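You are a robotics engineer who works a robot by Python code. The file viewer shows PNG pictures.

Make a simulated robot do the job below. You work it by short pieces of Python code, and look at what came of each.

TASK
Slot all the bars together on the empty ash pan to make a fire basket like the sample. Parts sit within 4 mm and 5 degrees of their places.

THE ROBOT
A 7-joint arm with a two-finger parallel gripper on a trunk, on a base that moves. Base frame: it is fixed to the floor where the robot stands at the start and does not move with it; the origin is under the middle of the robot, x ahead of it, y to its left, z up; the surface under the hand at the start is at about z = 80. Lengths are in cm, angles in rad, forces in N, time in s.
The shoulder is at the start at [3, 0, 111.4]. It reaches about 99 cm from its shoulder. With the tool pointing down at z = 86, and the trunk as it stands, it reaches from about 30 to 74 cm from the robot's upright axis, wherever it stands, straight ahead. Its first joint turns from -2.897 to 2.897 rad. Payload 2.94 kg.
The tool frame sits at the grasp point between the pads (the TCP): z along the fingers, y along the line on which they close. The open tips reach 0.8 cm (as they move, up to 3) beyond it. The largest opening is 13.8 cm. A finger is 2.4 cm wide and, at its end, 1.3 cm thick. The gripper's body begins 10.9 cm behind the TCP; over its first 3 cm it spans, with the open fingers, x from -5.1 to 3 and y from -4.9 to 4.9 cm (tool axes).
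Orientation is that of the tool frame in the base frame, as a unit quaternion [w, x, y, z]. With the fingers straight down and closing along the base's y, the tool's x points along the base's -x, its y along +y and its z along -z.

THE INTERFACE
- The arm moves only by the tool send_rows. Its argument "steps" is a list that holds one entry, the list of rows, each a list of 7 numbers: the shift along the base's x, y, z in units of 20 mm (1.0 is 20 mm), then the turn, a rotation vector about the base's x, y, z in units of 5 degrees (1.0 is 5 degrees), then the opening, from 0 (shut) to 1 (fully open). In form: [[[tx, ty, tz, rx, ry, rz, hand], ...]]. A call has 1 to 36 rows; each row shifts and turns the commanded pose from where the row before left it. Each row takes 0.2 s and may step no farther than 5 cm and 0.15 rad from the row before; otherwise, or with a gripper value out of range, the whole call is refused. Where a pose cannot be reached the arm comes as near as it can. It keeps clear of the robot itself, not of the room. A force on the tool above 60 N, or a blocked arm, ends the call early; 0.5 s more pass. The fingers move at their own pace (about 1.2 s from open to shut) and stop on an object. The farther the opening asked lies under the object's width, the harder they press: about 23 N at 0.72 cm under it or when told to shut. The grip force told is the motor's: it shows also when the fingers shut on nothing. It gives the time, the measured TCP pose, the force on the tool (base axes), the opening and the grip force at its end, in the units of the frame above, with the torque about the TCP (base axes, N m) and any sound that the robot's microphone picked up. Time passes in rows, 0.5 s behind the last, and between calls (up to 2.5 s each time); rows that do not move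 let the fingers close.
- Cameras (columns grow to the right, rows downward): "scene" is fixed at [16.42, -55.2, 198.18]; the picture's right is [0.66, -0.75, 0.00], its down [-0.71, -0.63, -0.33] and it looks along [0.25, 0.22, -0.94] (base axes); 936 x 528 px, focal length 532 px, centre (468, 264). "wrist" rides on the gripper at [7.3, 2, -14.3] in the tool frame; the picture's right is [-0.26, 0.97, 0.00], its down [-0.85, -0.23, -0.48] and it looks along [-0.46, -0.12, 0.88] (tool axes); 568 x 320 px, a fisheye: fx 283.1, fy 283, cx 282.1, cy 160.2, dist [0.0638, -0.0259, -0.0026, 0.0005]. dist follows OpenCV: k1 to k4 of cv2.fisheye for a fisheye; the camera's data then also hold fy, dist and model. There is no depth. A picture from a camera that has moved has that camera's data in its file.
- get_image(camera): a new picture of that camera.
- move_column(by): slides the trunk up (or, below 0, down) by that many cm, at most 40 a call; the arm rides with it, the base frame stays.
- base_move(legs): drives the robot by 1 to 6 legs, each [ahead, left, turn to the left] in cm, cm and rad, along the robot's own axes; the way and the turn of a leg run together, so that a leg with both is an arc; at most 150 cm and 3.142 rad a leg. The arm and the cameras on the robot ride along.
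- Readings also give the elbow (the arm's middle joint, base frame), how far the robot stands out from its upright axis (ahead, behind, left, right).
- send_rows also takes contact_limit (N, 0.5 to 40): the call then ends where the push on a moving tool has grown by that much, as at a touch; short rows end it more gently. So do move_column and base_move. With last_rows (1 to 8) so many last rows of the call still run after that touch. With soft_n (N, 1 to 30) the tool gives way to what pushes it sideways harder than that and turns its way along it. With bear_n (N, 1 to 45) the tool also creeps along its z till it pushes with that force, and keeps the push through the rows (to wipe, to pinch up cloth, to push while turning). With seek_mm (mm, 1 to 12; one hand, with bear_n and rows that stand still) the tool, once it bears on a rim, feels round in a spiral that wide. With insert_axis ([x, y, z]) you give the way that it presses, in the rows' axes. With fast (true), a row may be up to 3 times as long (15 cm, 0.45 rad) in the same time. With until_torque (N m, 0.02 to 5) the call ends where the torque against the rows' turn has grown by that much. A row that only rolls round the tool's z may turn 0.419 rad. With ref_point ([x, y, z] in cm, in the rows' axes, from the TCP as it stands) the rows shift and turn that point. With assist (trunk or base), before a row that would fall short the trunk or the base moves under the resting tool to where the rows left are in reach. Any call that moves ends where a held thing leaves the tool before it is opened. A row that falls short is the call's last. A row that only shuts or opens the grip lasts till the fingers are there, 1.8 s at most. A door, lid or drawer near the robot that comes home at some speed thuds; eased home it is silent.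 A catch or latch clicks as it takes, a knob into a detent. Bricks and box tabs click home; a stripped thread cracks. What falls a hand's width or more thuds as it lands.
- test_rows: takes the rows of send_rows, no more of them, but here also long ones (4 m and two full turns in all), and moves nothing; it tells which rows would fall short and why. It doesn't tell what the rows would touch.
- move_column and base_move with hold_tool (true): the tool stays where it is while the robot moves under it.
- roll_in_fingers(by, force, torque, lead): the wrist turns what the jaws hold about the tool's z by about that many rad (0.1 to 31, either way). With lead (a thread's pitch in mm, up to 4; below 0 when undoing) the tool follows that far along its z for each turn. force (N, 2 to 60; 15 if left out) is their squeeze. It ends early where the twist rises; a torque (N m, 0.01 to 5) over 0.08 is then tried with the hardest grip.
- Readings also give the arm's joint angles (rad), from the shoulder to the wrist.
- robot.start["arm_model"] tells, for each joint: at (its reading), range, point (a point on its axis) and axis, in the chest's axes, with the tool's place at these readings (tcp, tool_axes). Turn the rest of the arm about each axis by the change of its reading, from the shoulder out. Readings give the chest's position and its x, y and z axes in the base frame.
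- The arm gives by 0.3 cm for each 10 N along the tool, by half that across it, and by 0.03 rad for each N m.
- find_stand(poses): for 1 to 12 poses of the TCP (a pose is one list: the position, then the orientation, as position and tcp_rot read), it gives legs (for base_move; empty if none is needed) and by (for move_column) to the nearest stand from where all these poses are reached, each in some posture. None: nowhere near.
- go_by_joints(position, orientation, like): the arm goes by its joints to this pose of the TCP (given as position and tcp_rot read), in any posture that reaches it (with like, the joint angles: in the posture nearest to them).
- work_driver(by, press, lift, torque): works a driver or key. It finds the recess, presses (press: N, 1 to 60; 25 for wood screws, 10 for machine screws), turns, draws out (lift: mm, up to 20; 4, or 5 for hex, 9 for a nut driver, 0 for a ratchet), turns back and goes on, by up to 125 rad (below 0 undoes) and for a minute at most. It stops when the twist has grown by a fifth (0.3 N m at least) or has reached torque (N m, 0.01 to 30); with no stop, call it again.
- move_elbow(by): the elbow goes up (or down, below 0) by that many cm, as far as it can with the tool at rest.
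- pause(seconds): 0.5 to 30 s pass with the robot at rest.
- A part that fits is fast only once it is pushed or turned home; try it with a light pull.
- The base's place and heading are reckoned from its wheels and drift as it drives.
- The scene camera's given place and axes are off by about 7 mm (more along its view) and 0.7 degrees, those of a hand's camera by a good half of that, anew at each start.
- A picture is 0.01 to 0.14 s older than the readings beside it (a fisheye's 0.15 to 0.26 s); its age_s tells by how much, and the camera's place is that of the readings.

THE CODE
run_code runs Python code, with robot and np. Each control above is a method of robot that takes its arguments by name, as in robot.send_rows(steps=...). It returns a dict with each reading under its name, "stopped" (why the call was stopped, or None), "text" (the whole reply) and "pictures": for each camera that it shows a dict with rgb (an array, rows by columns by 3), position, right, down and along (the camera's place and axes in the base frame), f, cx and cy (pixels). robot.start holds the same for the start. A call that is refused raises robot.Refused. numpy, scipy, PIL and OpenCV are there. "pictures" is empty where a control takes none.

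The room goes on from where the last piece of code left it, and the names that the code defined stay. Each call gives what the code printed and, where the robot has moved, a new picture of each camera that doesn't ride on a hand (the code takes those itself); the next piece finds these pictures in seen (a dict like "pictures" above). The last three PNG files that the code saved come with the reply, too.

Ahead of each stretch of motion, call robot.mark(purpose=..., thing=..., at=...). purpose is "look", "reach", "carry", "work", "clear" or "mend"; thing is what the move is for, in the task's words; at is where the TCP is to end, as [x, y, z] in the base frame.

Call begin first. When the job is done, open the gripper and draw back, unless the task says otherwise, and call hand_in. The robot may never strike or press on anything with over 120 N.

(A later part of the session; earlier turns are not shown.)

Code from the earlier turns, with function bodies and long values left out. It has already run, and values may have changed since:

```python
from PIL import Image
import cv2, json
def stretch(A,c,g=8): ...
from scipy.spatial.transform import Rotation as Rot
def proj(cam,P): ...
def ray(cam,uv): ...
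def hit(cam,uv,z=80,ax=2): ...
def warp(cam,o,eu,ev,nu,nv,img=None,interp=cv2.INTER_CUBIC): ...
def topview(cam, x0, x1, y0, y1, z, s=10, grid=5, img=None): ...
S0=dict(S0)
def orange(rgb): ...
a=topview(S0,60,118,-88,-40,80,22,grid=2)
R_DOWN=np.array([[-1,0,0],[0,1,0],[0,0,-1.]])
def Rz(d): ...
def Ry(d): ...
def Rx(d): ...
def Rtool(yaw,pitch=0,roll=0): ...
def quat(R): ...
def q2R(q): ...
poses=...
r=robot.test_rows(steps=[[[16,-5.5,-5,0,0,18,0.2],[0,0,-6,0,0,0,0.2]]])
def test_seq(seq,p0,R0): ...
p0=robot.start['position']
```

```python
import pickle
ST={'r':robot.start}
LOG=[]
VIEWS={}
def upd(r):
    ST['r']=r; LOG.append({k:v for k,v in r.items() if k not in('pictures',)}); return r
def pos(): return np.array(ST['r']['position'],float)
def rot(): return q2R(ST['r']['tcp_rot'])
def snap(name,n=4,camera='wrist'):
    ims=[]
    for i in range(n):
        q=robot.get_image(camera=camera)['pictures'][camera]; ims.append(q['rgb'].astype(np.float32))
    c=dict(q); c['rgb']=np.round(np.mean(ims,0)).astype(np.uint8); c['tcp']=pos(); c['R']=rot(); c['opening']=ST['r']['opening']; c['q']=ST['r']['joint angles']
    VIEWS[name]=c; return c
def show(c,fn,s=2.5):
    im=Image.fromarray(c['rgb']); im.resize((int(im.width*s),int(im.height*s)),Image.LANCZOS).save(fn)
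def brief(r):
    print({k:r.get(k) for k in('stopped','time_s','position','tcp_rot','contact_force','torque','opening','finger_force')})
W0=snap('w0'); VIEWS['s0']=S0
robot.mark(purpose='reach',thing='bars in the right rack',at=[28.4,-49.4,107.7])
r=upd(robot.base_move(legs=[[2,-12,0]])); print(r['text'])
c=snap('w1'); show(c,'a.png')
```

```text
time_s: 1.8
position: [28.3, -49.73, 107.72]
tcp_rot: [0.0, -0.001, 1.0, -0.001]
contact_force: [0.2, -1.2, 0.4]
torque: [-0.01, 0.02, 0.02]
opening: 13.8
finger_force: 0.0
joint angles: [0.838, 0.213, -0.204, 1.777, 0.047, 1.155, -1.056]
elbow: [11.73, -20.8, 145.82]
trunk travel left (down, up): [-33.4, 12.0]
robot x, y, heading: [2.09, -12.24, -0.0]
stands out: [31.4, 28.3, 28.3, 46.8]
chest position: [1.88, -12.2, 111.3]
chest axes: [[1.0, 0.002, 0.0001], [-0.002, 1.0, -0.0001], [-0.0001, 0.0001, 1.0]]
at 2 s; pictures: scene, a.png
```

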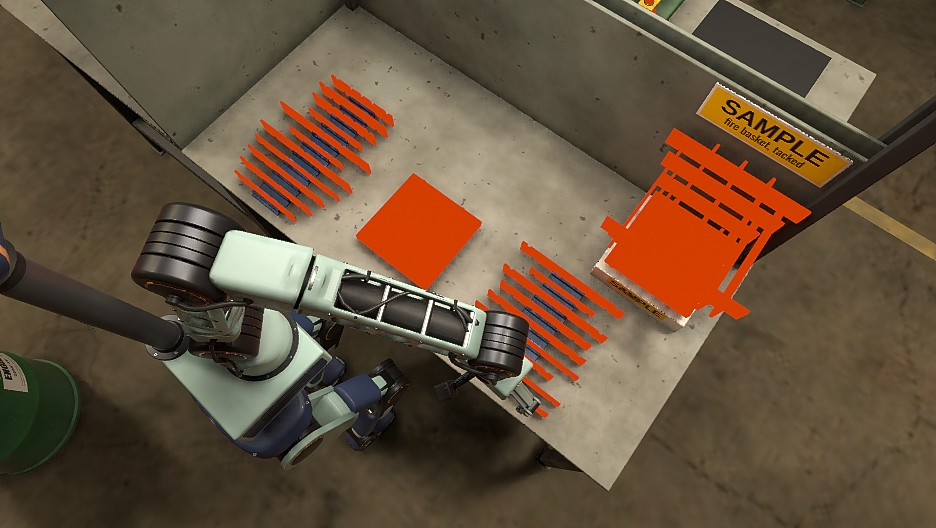

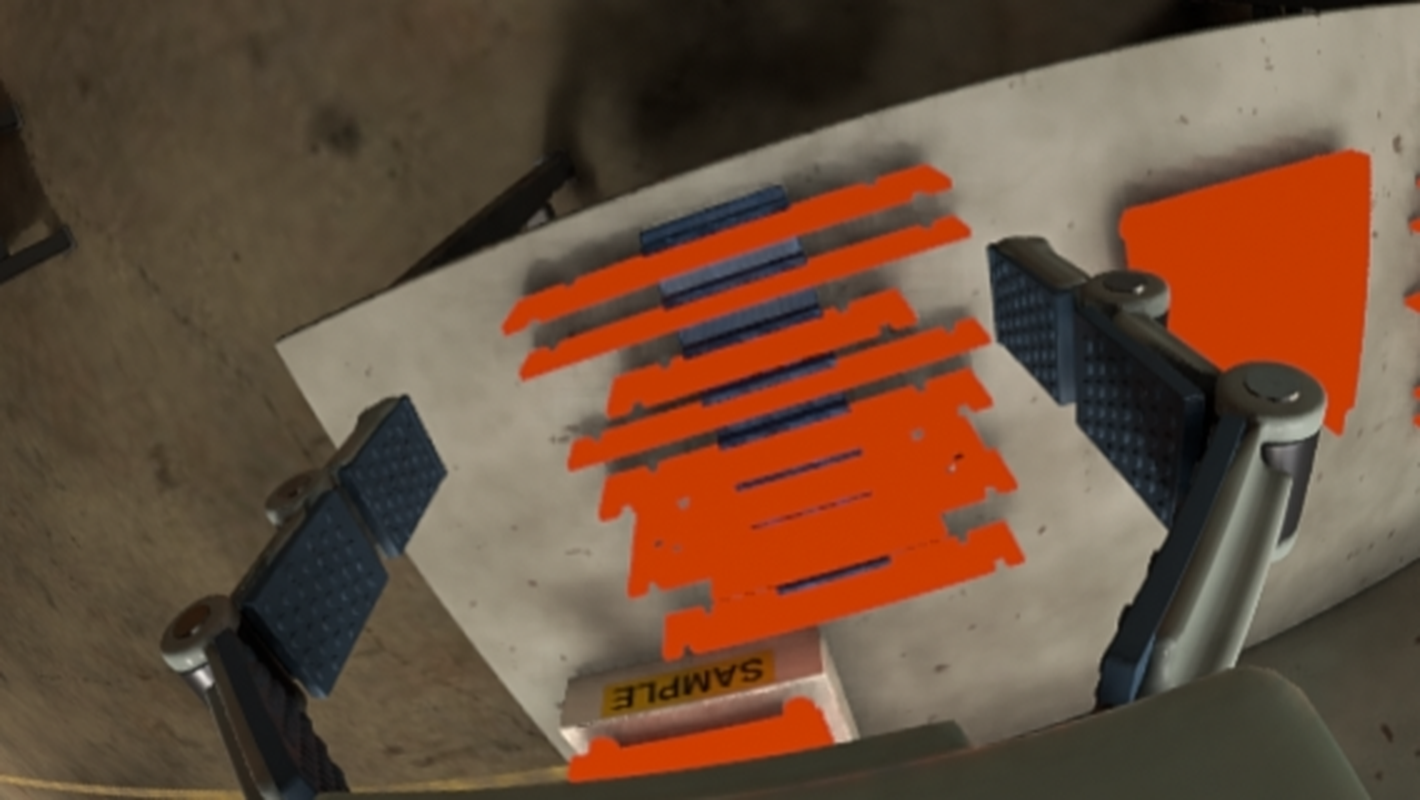

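```python
from scipy.spatial.transform import Slerp
CMD={'p':pos(),'R':rot(),'g':1.0}
def dense(wps,blend=4.0):
    # wps: list of (p,R,g); rounded corners; returns dense arrays
    P=np.array([w[0] for w in wps],float); n=len(P)
    sl=Slerp(np.arange(n),Rot.from_matrix([w[1] for w in wps])); G=np.array([w[2] for w in wps],float)
    L=np.linalg.norm(np.diff(P,axis=0),axis=1)
    bl=[0]+[ (wps[i][3] if len(wps[i])>3 else blend) for i in range(1,n-1)]+[0]
    pts=[];us=[]
    def lin(u):
        i=min(int(u),n-2); return P[i]+(P[i+1]-P[i])*(u-i)
    u0=0
    for i in range(1,n):
        if i<n-1 and bl[i]>0:
            a=min(bl[i]/max(L[i-1],1e-6),0.5 if i>1 else 0.9); b=min(bl[i]/max(L[i],1e-6),0.5 if i<n-2 else 0.9)
            for u in np.linspace(u0,i-a,60,endpoint=False): pts.append(lin(u)); us.append(u)
            A_,B_,C_=lin(i-a),P[i],lin(i+b)
            for t in np.linspace(0,1,60,endpoint=False):
                pts.append((1-t)**2*A_+2*t*(1-t)*B_+t*t*C_); us.append((1-t)**2*(i-a)+2*t*(1-t)*i+t*t*(i+b))
            u0=i+b
        else:
            for u in np.linspace(u0,i,60,endpoint=(i==n-1)): pts.append(lin(u)); us.append(u)
            u0=i
    us=np.clip(np.array(us),0,n-1)
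    return np.array(pts),us,sl,G
def plan(wps,v=4.0,w=0.13,blend=4.0,ramp=2.0,ramp_end=None):
    wps=[(CMD['p'],CMD['R'],CMD['g'])]+list(wps)
    pts,us,sl,G=dense(wps,blend)
    Rs=sl(us); da=(Rs[1:]*Rs[:-1].inv()).magnitude(); dp=np.linalg.norm(np.diff(pts,axis=0),axis=1)
    s=np.r_[0,np.cumsum(np.maximum(dp/v,da/w)+1e-9)]; T=s[-1]
    re=ramp if ramp_end is None else ramp_end
    N=max(1,int(np.ceil(T+(ramp+re)/2)))
    tt=np.linspace(0,N,N*50+1); vel=np.minimum(1,np.minimum(tt/max(ramp,1e-6),(N-tt)/max(re,1e-6)))+1e-6
    c=np.r_[0,np.cumsum((vel[1:]+vel[:-1])/2)]; c=c/c[-1]*T
    sk=c[::50][1:]
    pk=np.stack([np.interp(sk,s,pts[:,k]) for k in range(3)],1); uk=np.interp(sk,s,us)
    Rk=sl(np.clip(uk,0,len(wps)-1)).as_matrix(); gk=np.interp(uk,np.arange(len(wps)),G)
    return [(pk[i],Rk[i],gk[i]) for i in range(N)]
def torows(seq):
    rows=[];p=CMD['p'];R=CMD['R']
    for P,Rn,g in seq:
        rv=Rot.from_matrix(Rn@R.T).as_rotvec(degrees=True)/5
        rows.append([float(x) for x in list((P-p)/2)+list(rv)+[min(1,max(0,g))]]); p=P;R=Rn
    return rows
def run(seq,test=False,**kw):
    rows=torows(seq)
    if test: return robot.test_rows(steps=[rows])['text']
    r=upd(robot.send_rows(steps=[rows],**kw))
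    CMD['g']=seq[-1][2]
    if r['stopped']: CMD['p']=pos(); CMD['R']=rot()
    else: CMD['p']=np.array(seq[-1][0],float); CMD['R']=seq[-1][1]
    return r
def err():
    return np.round(pos()-CMD['p'],2), np.round(Rot.from_matrix(rot()@CMD['R'].T).as_rotvec(degrees=True),2)
CAM_T=np.array([7.3,2,-14.3])
Rl=Rtool(-2,48); pc=np.array([31,-54,103.]); pl=pc-Rl@CAM_T; print(pl)
seq=plan([(pl,Rl,1.0)]); print(len(seq),run(seq,test=True))
robot.mark(purpose='look',thing='sample fire basket',at=[float(x) for x in pl])
r=run(seq); print(r['text'],err(),r['pictures'].keys())
c=snap('w2'); show(c,'a.png')
```

```text
[ 46.43237617 -56.54012954  98.85638956]
9 every row is in reach
time_s: 4.1
position: [46.56, -56.7, 98.84]
tcp_rot: [0.406, 0.016, 0.914, -0.004]
contact_force: [-0.7, -0.3, -0.1]
torque: [-0.01, 0.03, 0.01]
opening: 13.8
finger_force: 0.0
joint angles: [1.241, 0.571, 0.155, 1.81, 1.173, 0.703, -2.007]
elbow: [12.92, -33.34, 139.79]
joints allow a turn about the tool's z of: [5.061, -2.793]
trunk travel left (down, up): [-33.4, 12.0]
robot x, y, heading: [2.1, -12.28, -0.0]
stands out: [46.2, 28.3, 28.3, 53.7]
chest position: [1.9, -12.23, 111.3]
chest axes: [[1.0, 0.002, 0.0], [-0.002, 1.0, -0.0001], [0.0, 0.0001, 1.0]] (array([ 0.13, -0.16, -0.02]), array([0.33, 0.09, 0.14])) dict_keys([])
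at 4 s; pictures: scene, a.png
```

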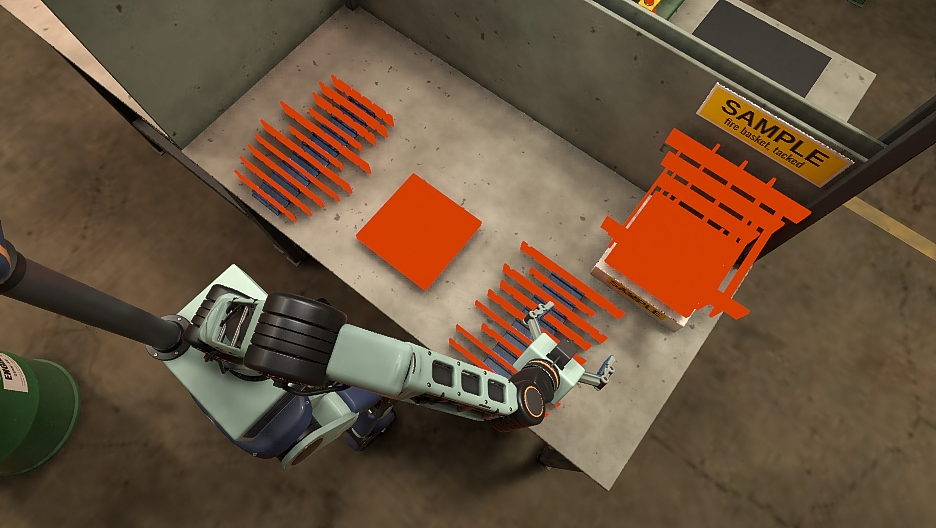

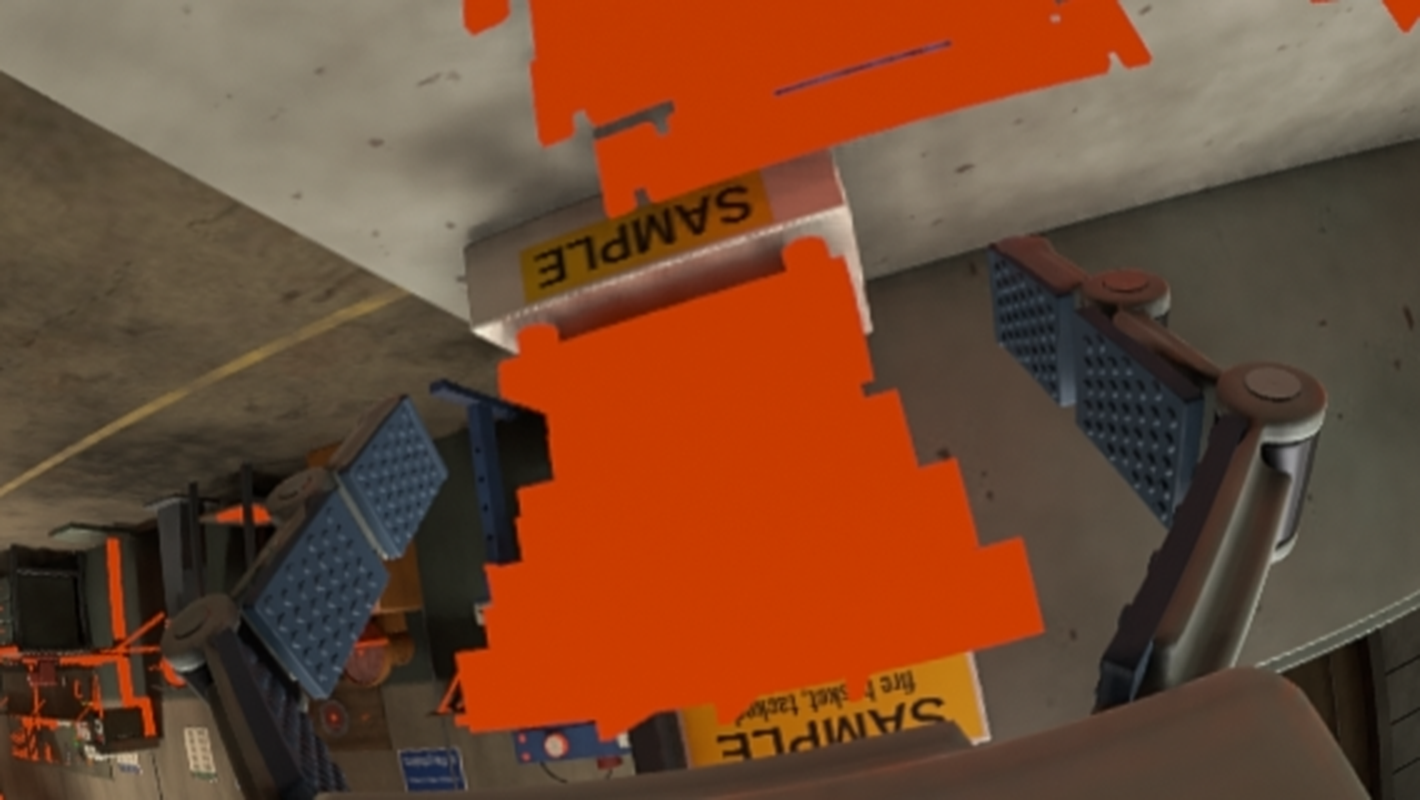

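```python
def planeview(cam,o,eu,ev,u0,u1,v0,v1,s=20,grid=2,img=None):
    # picture right = eu, up = ev
    o=np.array(o,float);eu=np.array(eu,float);ev=np.array(ev,float)
    im=warp(cam,o+eu*u0+ev*v1,eu/s,-ev/s,int((u1-u0)*s),int((v1-v0)*s),img).copy()
    if grid:
        for v in np.arange(np.ceil(v0/grid)*grid,v1,grid):
            y=int(round((v1-v)*s)); cv2.putText(im,'%g'%v,(2,y+4),0,0.4,(255,255,0),1)
            for u in np.arange(np.ceil(u0/grid)*grid,u1,grid):
                cv2.circle(im,(int(round((u-u0)*s)),y),1,(0,255,255),-1)
        for u in np.arange(np.ceil(u0/grid)*grid,u1,grid):
            cv2.putText(im,'%g'%u,(int(round((u-u0)*s))-8,12),0,0.4,(255,255,0),1)
    return im
TH=np.radians(2.6); EX=np.array([np.cos(TH),np.sin(TH),0]); EY=np.array([-np.sin(TH),np.cos(TH),0]); EZ=np.array([0,0,1.])
Image.fromarray(planeview(VIEWS['w2'],[66,-62,80],-EY,EZ,-22,22,-4,34,30)).save('a.png')
S1=snap('s1',8,'scene')
Image.fromarray(topview(S1,30,62,-28,2,80,36,grid=2)).save('b.png')
Image.fromarray(topview(VIEWS['w1'],26,70,-70,2,80,20,grid=2)).save('c.png')
```

```text
at 4 s; pictures: a.png, b.png, c.png
```

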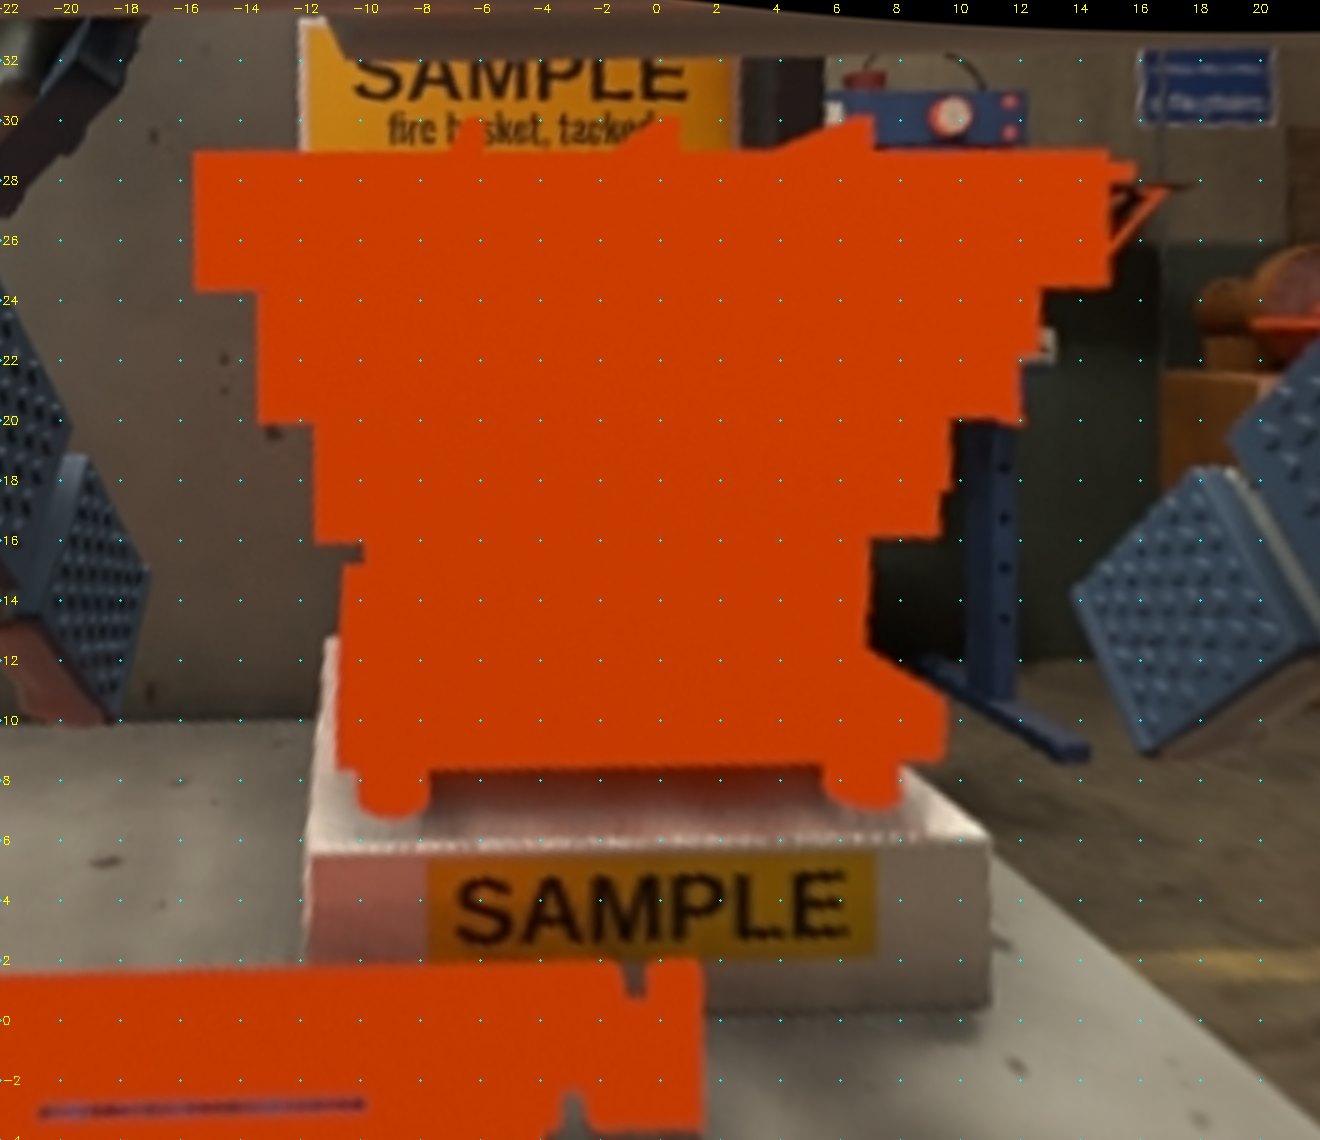

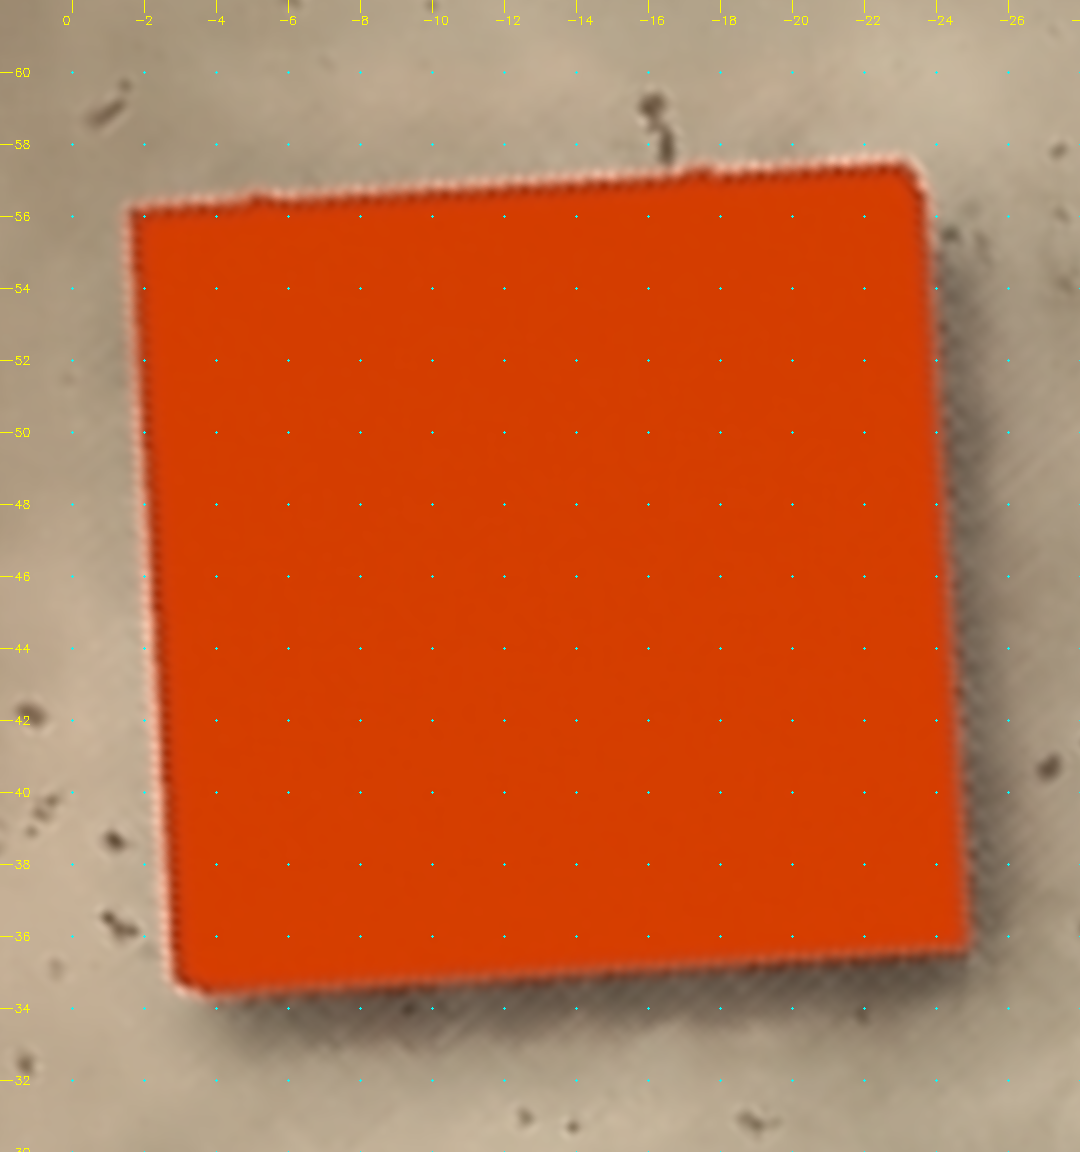

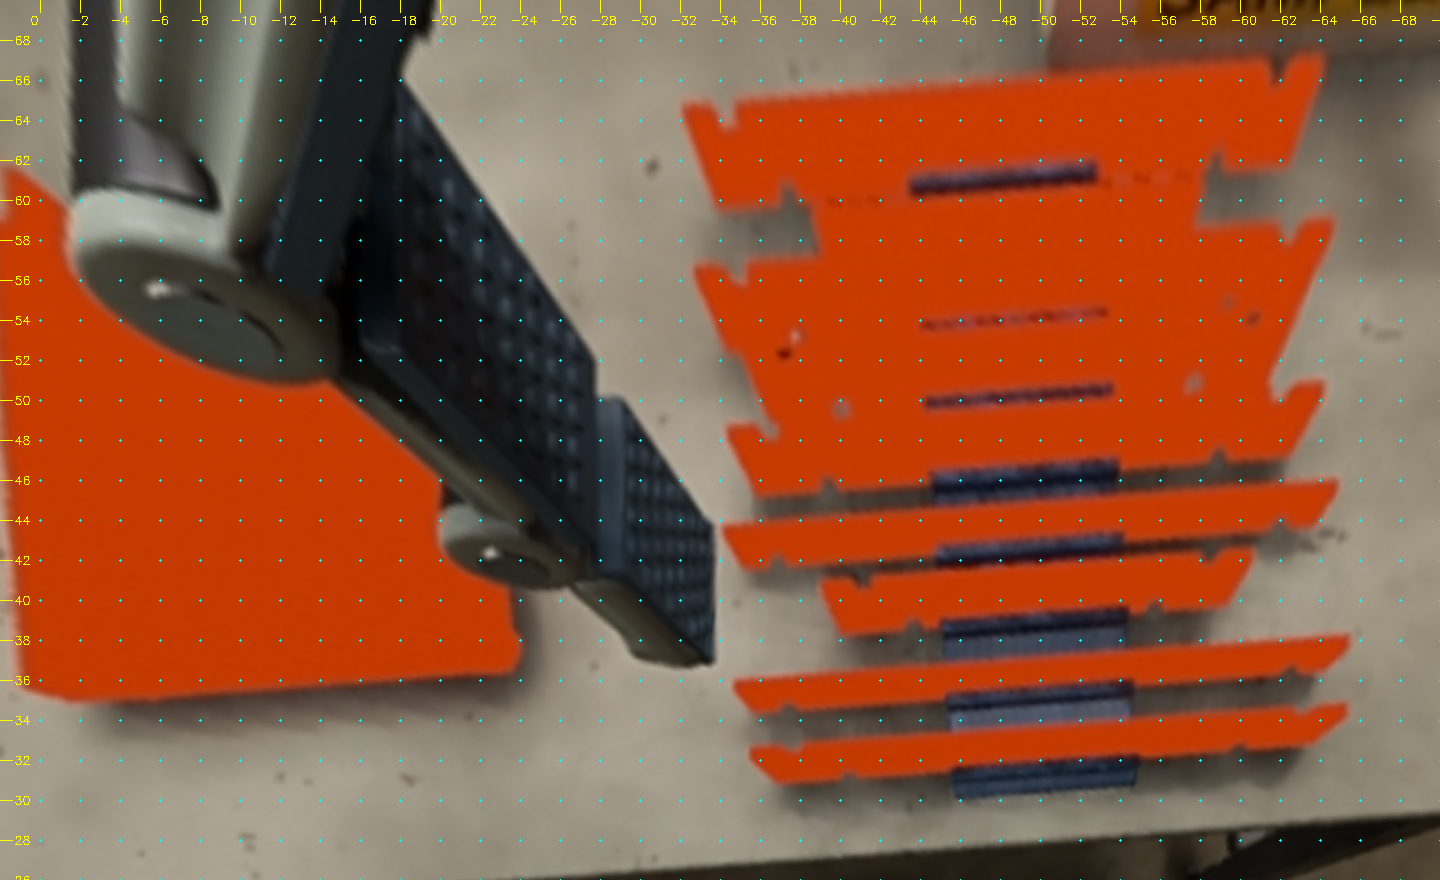

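```python
Rl=Rtool(55,42); pc=np.array([28,-40,99.]); pl=pc-Rl@CAM_T; print(pl)
def camfrom(p,R,base=None):
    b=VIEWS['w0']; R0=b['R']
    c=dict(b); c['position']=p+R@R0.T@(b['position']-b['tcp'])
    for k in('right','down','along'): c[k]=R@R0.T@b[k]
    return c
cc=camfrom(pl,Rl); C=np.array([45,-14.5,0])
print(np.round(proj(cc,[C+EX*a+EY*b+EZ*z for a,b,z in[(-10.5,-10.5,84),(10.5,-10.5,84),(10.5,10.5,84),(-10.5,10.5,84),(-6.8,5.9,87.5),(6.8,5.9,87.5),(6.8,-5.9,87.5),(-6.8,-5.9,87.5)]])))
seq=plan([(pl,Rl,1.0)]); print(len(seq),run(seq,test=True))
```

```text
[ 38.23823667 -28.8651763   93.25768242]
[[323.  31.]
 [196. 147.]
 [312. 164.]
 [427. 104.]
 [397. 133.]
 [315. 174.]
 [247. 166.]
 [337. 109.]]
10 every row is in reach
at 4 s; pictures: scene
```

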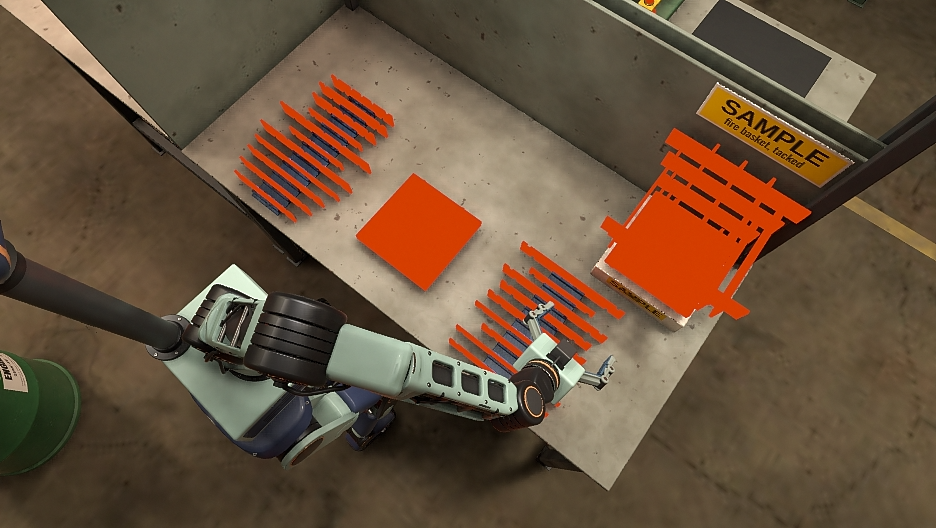

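```python
Rl=Rtool(62,42); pc=np.array([28,-40,99.5]); pl=pc-Rl@CAM_T; print(pl)
seq=plan([(pl,Rl,1.0)])
robot.mark(purpose='look',thing='rails of the ash pan',at=[float(x) for x in pl])
r=run(seq); brief(r); print(err(),r['joint angles'])
c=snap('w3'); show(c,'a.png')
```

```text
[ 36.80492875 -27.70044641  93.75768242]
{'stopped': None, 'time_s': 6.6, 'position': [37.04, -27.77, 93.56], 'tcp_rot': [0.305, -0.481, 0.801, 0.186], 'contact_force': [0.7, 0.8, -0.8], 'torque': [0.0, -0.01, -0.01], 'opening': 13.8, 'finger_force': 0.1}
(array([ 0.24, -0.07, -0.2 ]), array([-0.01,  0.3 ,  0.07])) [1.157, 0.463, 0.258, 2.162, 0.667, 0.984, -2.492]
at 7 s; pictures: scene, a.png
```

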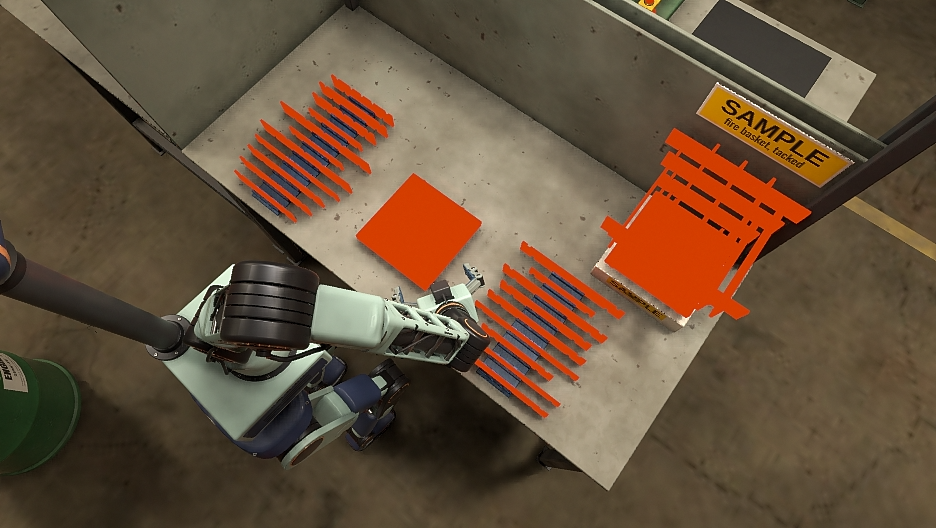

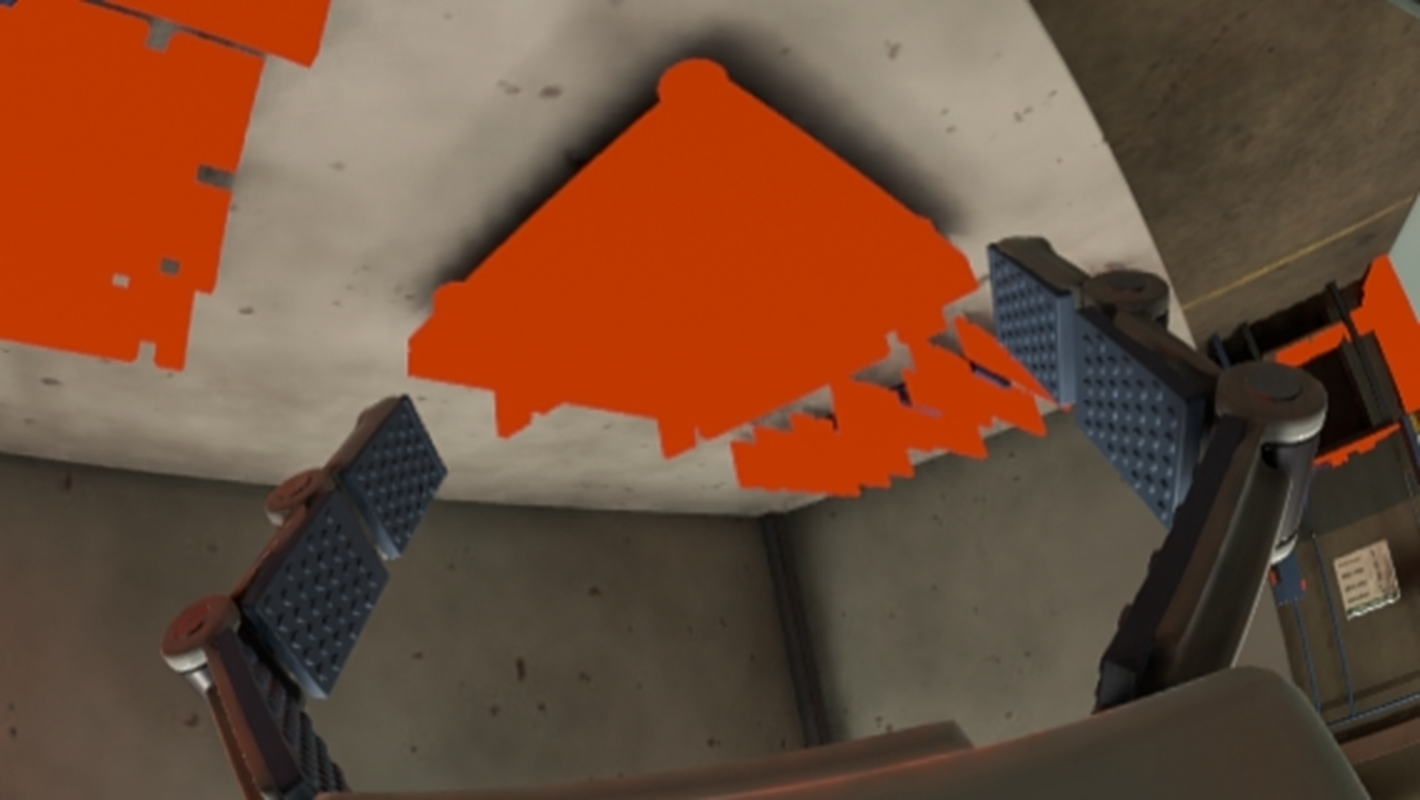

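```python
Ry90=Rtool(92.6)
print('cmd',CMD['p'],'meas',pos())
pl=np.array([34,-17,104.])
seq=plan([(pl,Ry90,0.16)]); print(len(seq),run(seq,test=True))
robot.mark(purpose='reach',thing='first bottom bar (left rack)',at=[26.7,20,85])
r=run(seq); brief(r); print(err(),r['joint angles'])
c=snap('w4'); show(c,'a.png')
S2=snap('s2',6,'scene')
u=proj(S2,pos()); Image.fromarray(S2['rgb']).crop((int(u[0]-80),int(u[1]-80),int(u[0]+80),int(u[1]+80))).resize((960,960),Image.LANCZOS).save('b.png')
```

```text
cmd [ 36.80492875 -27.70044641  93.75768242] meas [ 37.04 -27.77  93.56]
9 every row is in reach
{'stopped': None, 'time_s': 11.0, 'position': [34.09, -17.1, 103.76], 'tcp_rot': [0.001, 0.722, -0.692, 0.0], 'contact_force': [-0.3, 0.7, 0.6], 'torque': [0.02, 0.03, 0.0], 'opening': 2.21, 'finger_force': 0.1}
(array([ 0.09, -0.1 , -0.24]), array([-0.08,  0.08, -0.17])) [-0.559, -0.176, -0.658, 2.292, -0.129, 0.995, -1.63]
at 11 s; pictures: scene, a.png, b.png
```

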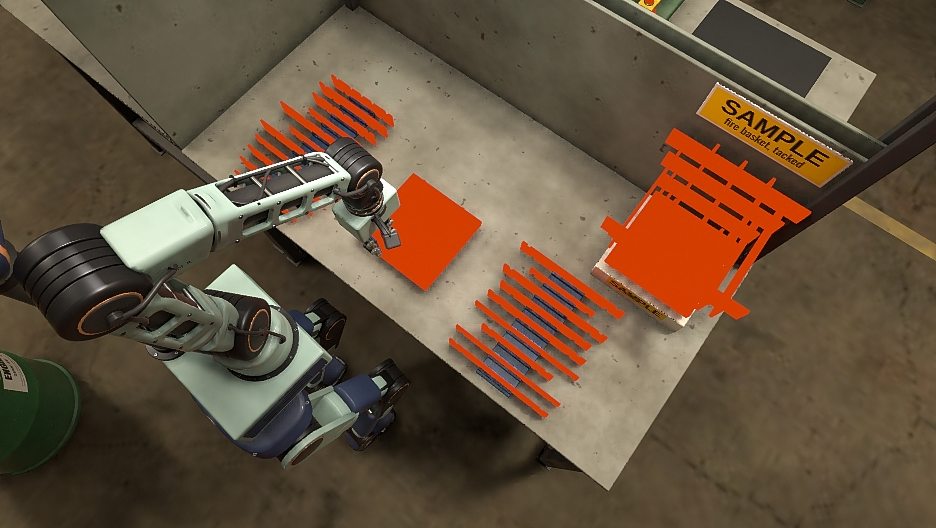

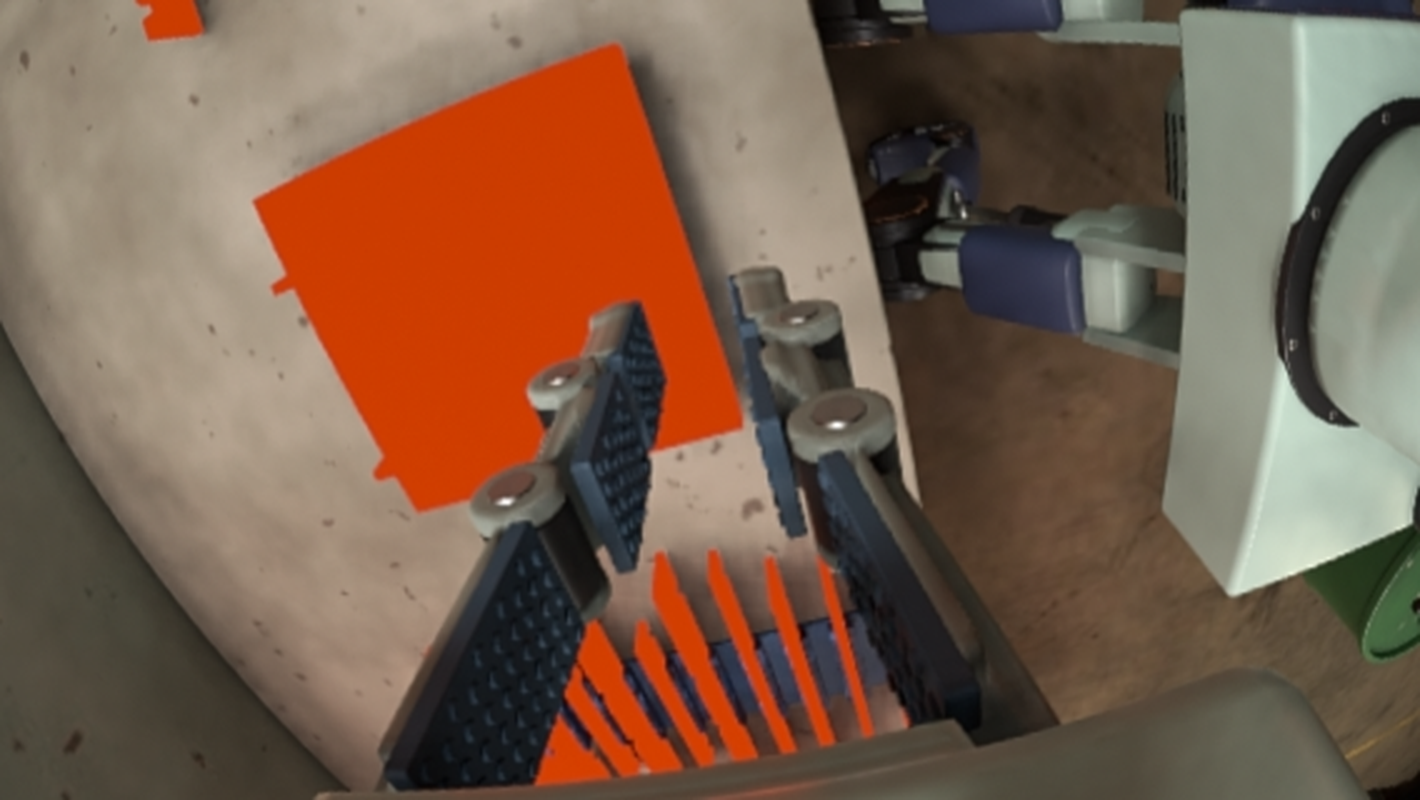

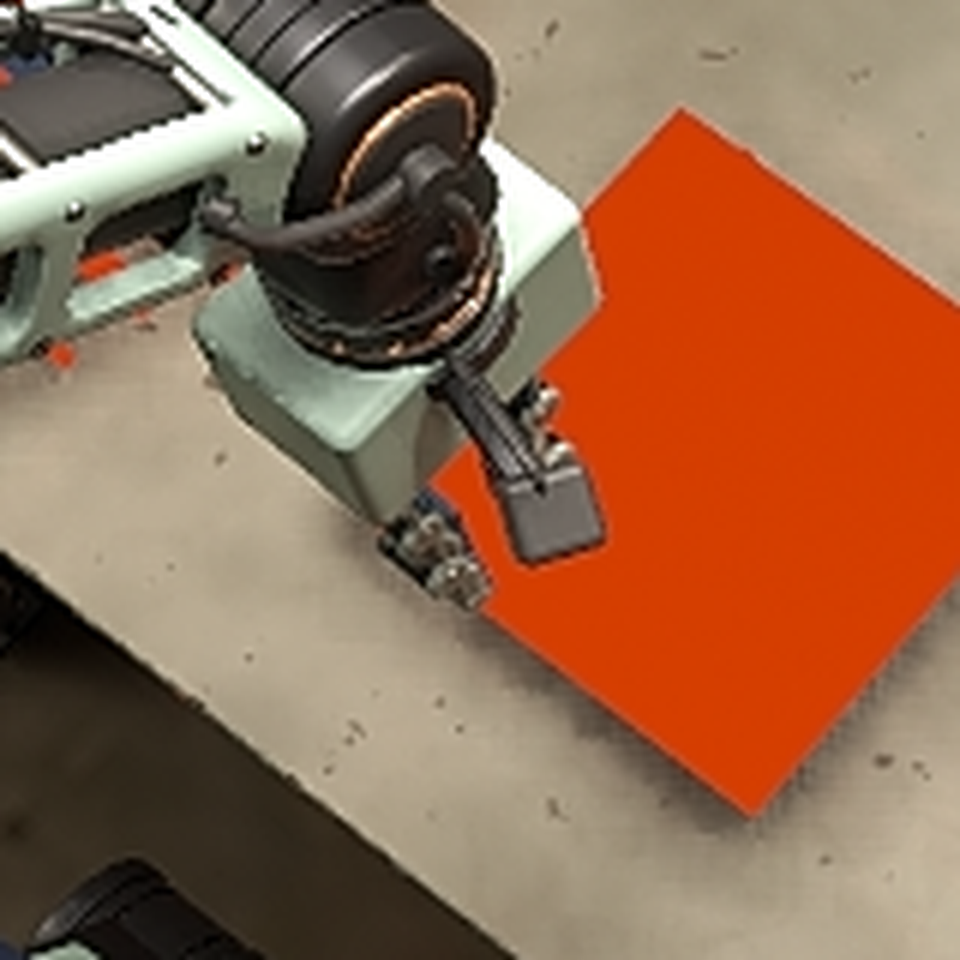

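```python
pl=np.array([27.5,19.5,101.])
seq=plan([(pl,Ry90,0.16)]); print(len(seq),run(seq,test=True))
r=run(seq); brief(r); print(err(),r['joint angles'],r['elbow'])
c=snap('w5'); show(c,'a.png')
S3=snap('s3',6,'scene')
u=proj(S3,pos()); Image.fromarray(S3['rgb']).crop((int(u[0]-80),int(u[1]-80),int(u[0]+80),int(u[1]+80))).resize((960,960),Image.LANCZOS).save('b.png')
```

```text
12 every row is in reach
{'stopped': None, 'time_s': 13.8, 'position': [27.67, 19.38, 100.79], 'tcp_rot': [0.002, 0.721, -0.693, 0.001], 'contact_force': [-0.4, 0.0, 1.1], 'torque': [-0.01, 0.0, 0.02], 'opening': 2.21, 'finger_force': 0.0}
(array([ 0.17, -0.12, -0.21]), array([-0.24,  0.08, -0.33])) [-0.951, 0.159, -0.005, 2.061, 0.0, 0.927, -0.663] [10.38, -4.97, 146.31]
at 14 s; pictures: scene, a.png, b.png
```

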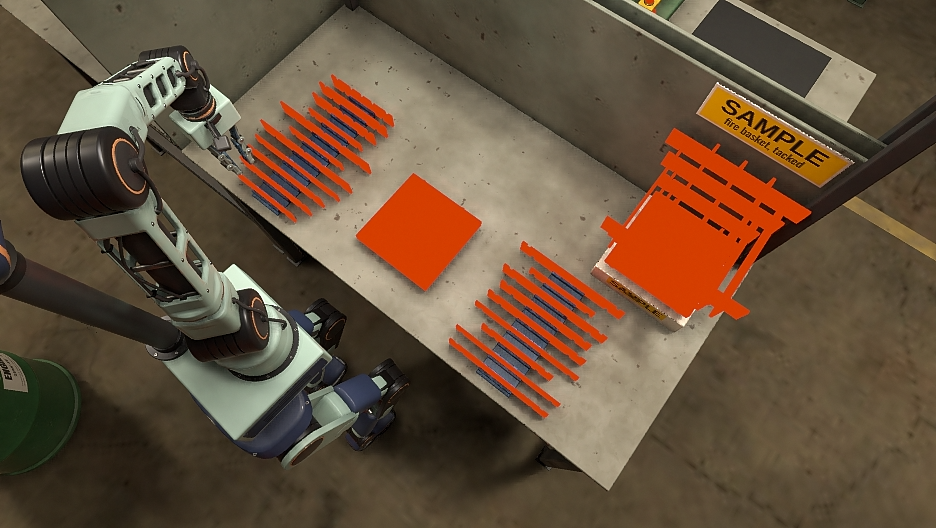

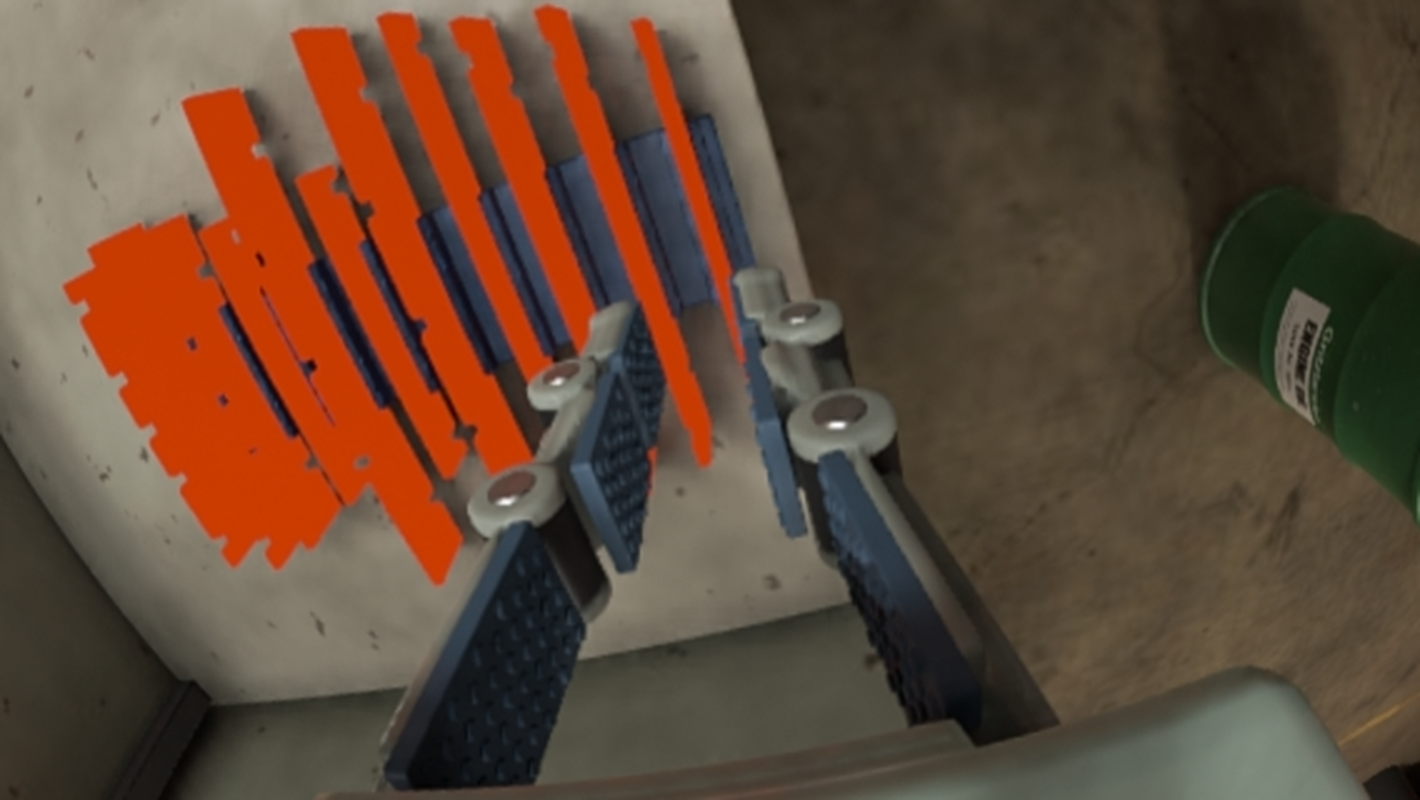

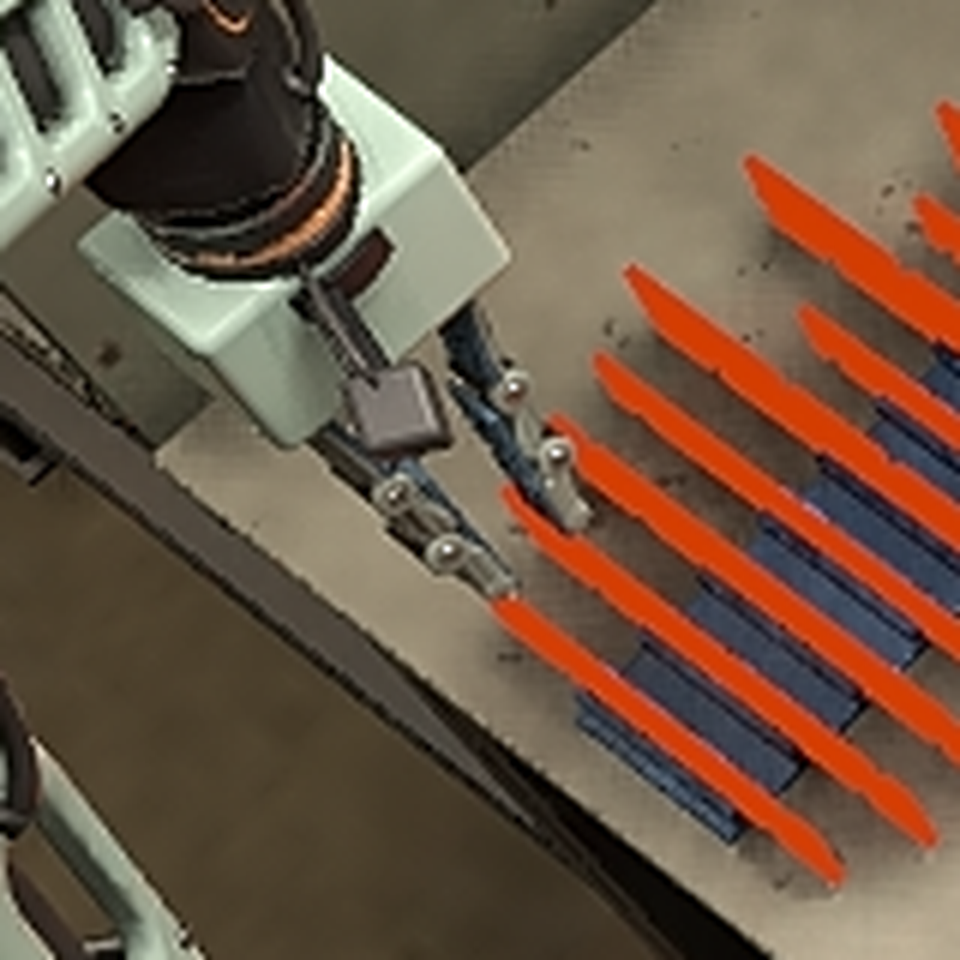

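```python
np.set_printoptions(linewidth=200,suppress=True,precision=3)
print(VIEWS['w4']['rgb'][60,252:272].T)
print(VIEWS['w5']['rgb'][30,112:150].T)
print(VIEWS['s1']['rgb'][215,365:385].T)
Image.fromarray(VIEWS['w5']['rgb'][0:130,60:200]).resize((1260,1170),Image.NEAREST).save('a.png')
Image.fromarray(planeview(VIEWS['w3'],np.array([45,-14.4,80])+EY*5.9,EX,EZ,-13,13,-1,11,50,1)).save('b.png')
Image.fromarray(planeview(VIEWS['w2'],np.array([58.9,-48.3,80]),-EY,EZ,-16,16,-1,8,45,1)).save('c.png')
import os; print(os.cpu_count())
```

```text
[[203 202 203 202 203 202 203 203 201 188 154 108  77  68  70  74  78  83  90  96]
 [ 60  60  60  60  60  60  59  60  62  65  63  57  54  59  63  67  70  75  82  87]
 [  0   0   1   0   1   0   0   2   7  20  31  38  43  51  55  59  62  66  73  78]]
[[142 142 142 142 140 140 142 143 149 164 174 180 190 196 196 196 196 196 196 196 196 196 196 196 197 196 196 196 197 197 196 192 183 150 102  78  71  73]
 [132 131 131 132 130 128 130 130 127 118  92  64  58  58  57  58  58  58  57  57  58  58  58  58  58  57  58  57  58  58  58  59  65  64  54  58  62  65]
 [116 115 115 116 114 112 115 114 111  99  63  25   8   2   0   0   0   0   0   0   0   0   0   0   0   0   0   0   0   0   1   6  22  35  39  49  55  57]]
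[[197 195 194 193 192 193 194 214 239 173 194 209 212 213 213 213 212 212 213 213]
 [176 175 174 172 172 173 170 174 170  67  60  62  61  61  62  62  61  62  62  62]
 [150 149 149 147 147 148 145 150 142  31  14   8   2   1   0   0   0   0   0   0]]
2
at 14 s; pictures: a.png, b.png, c.png
```

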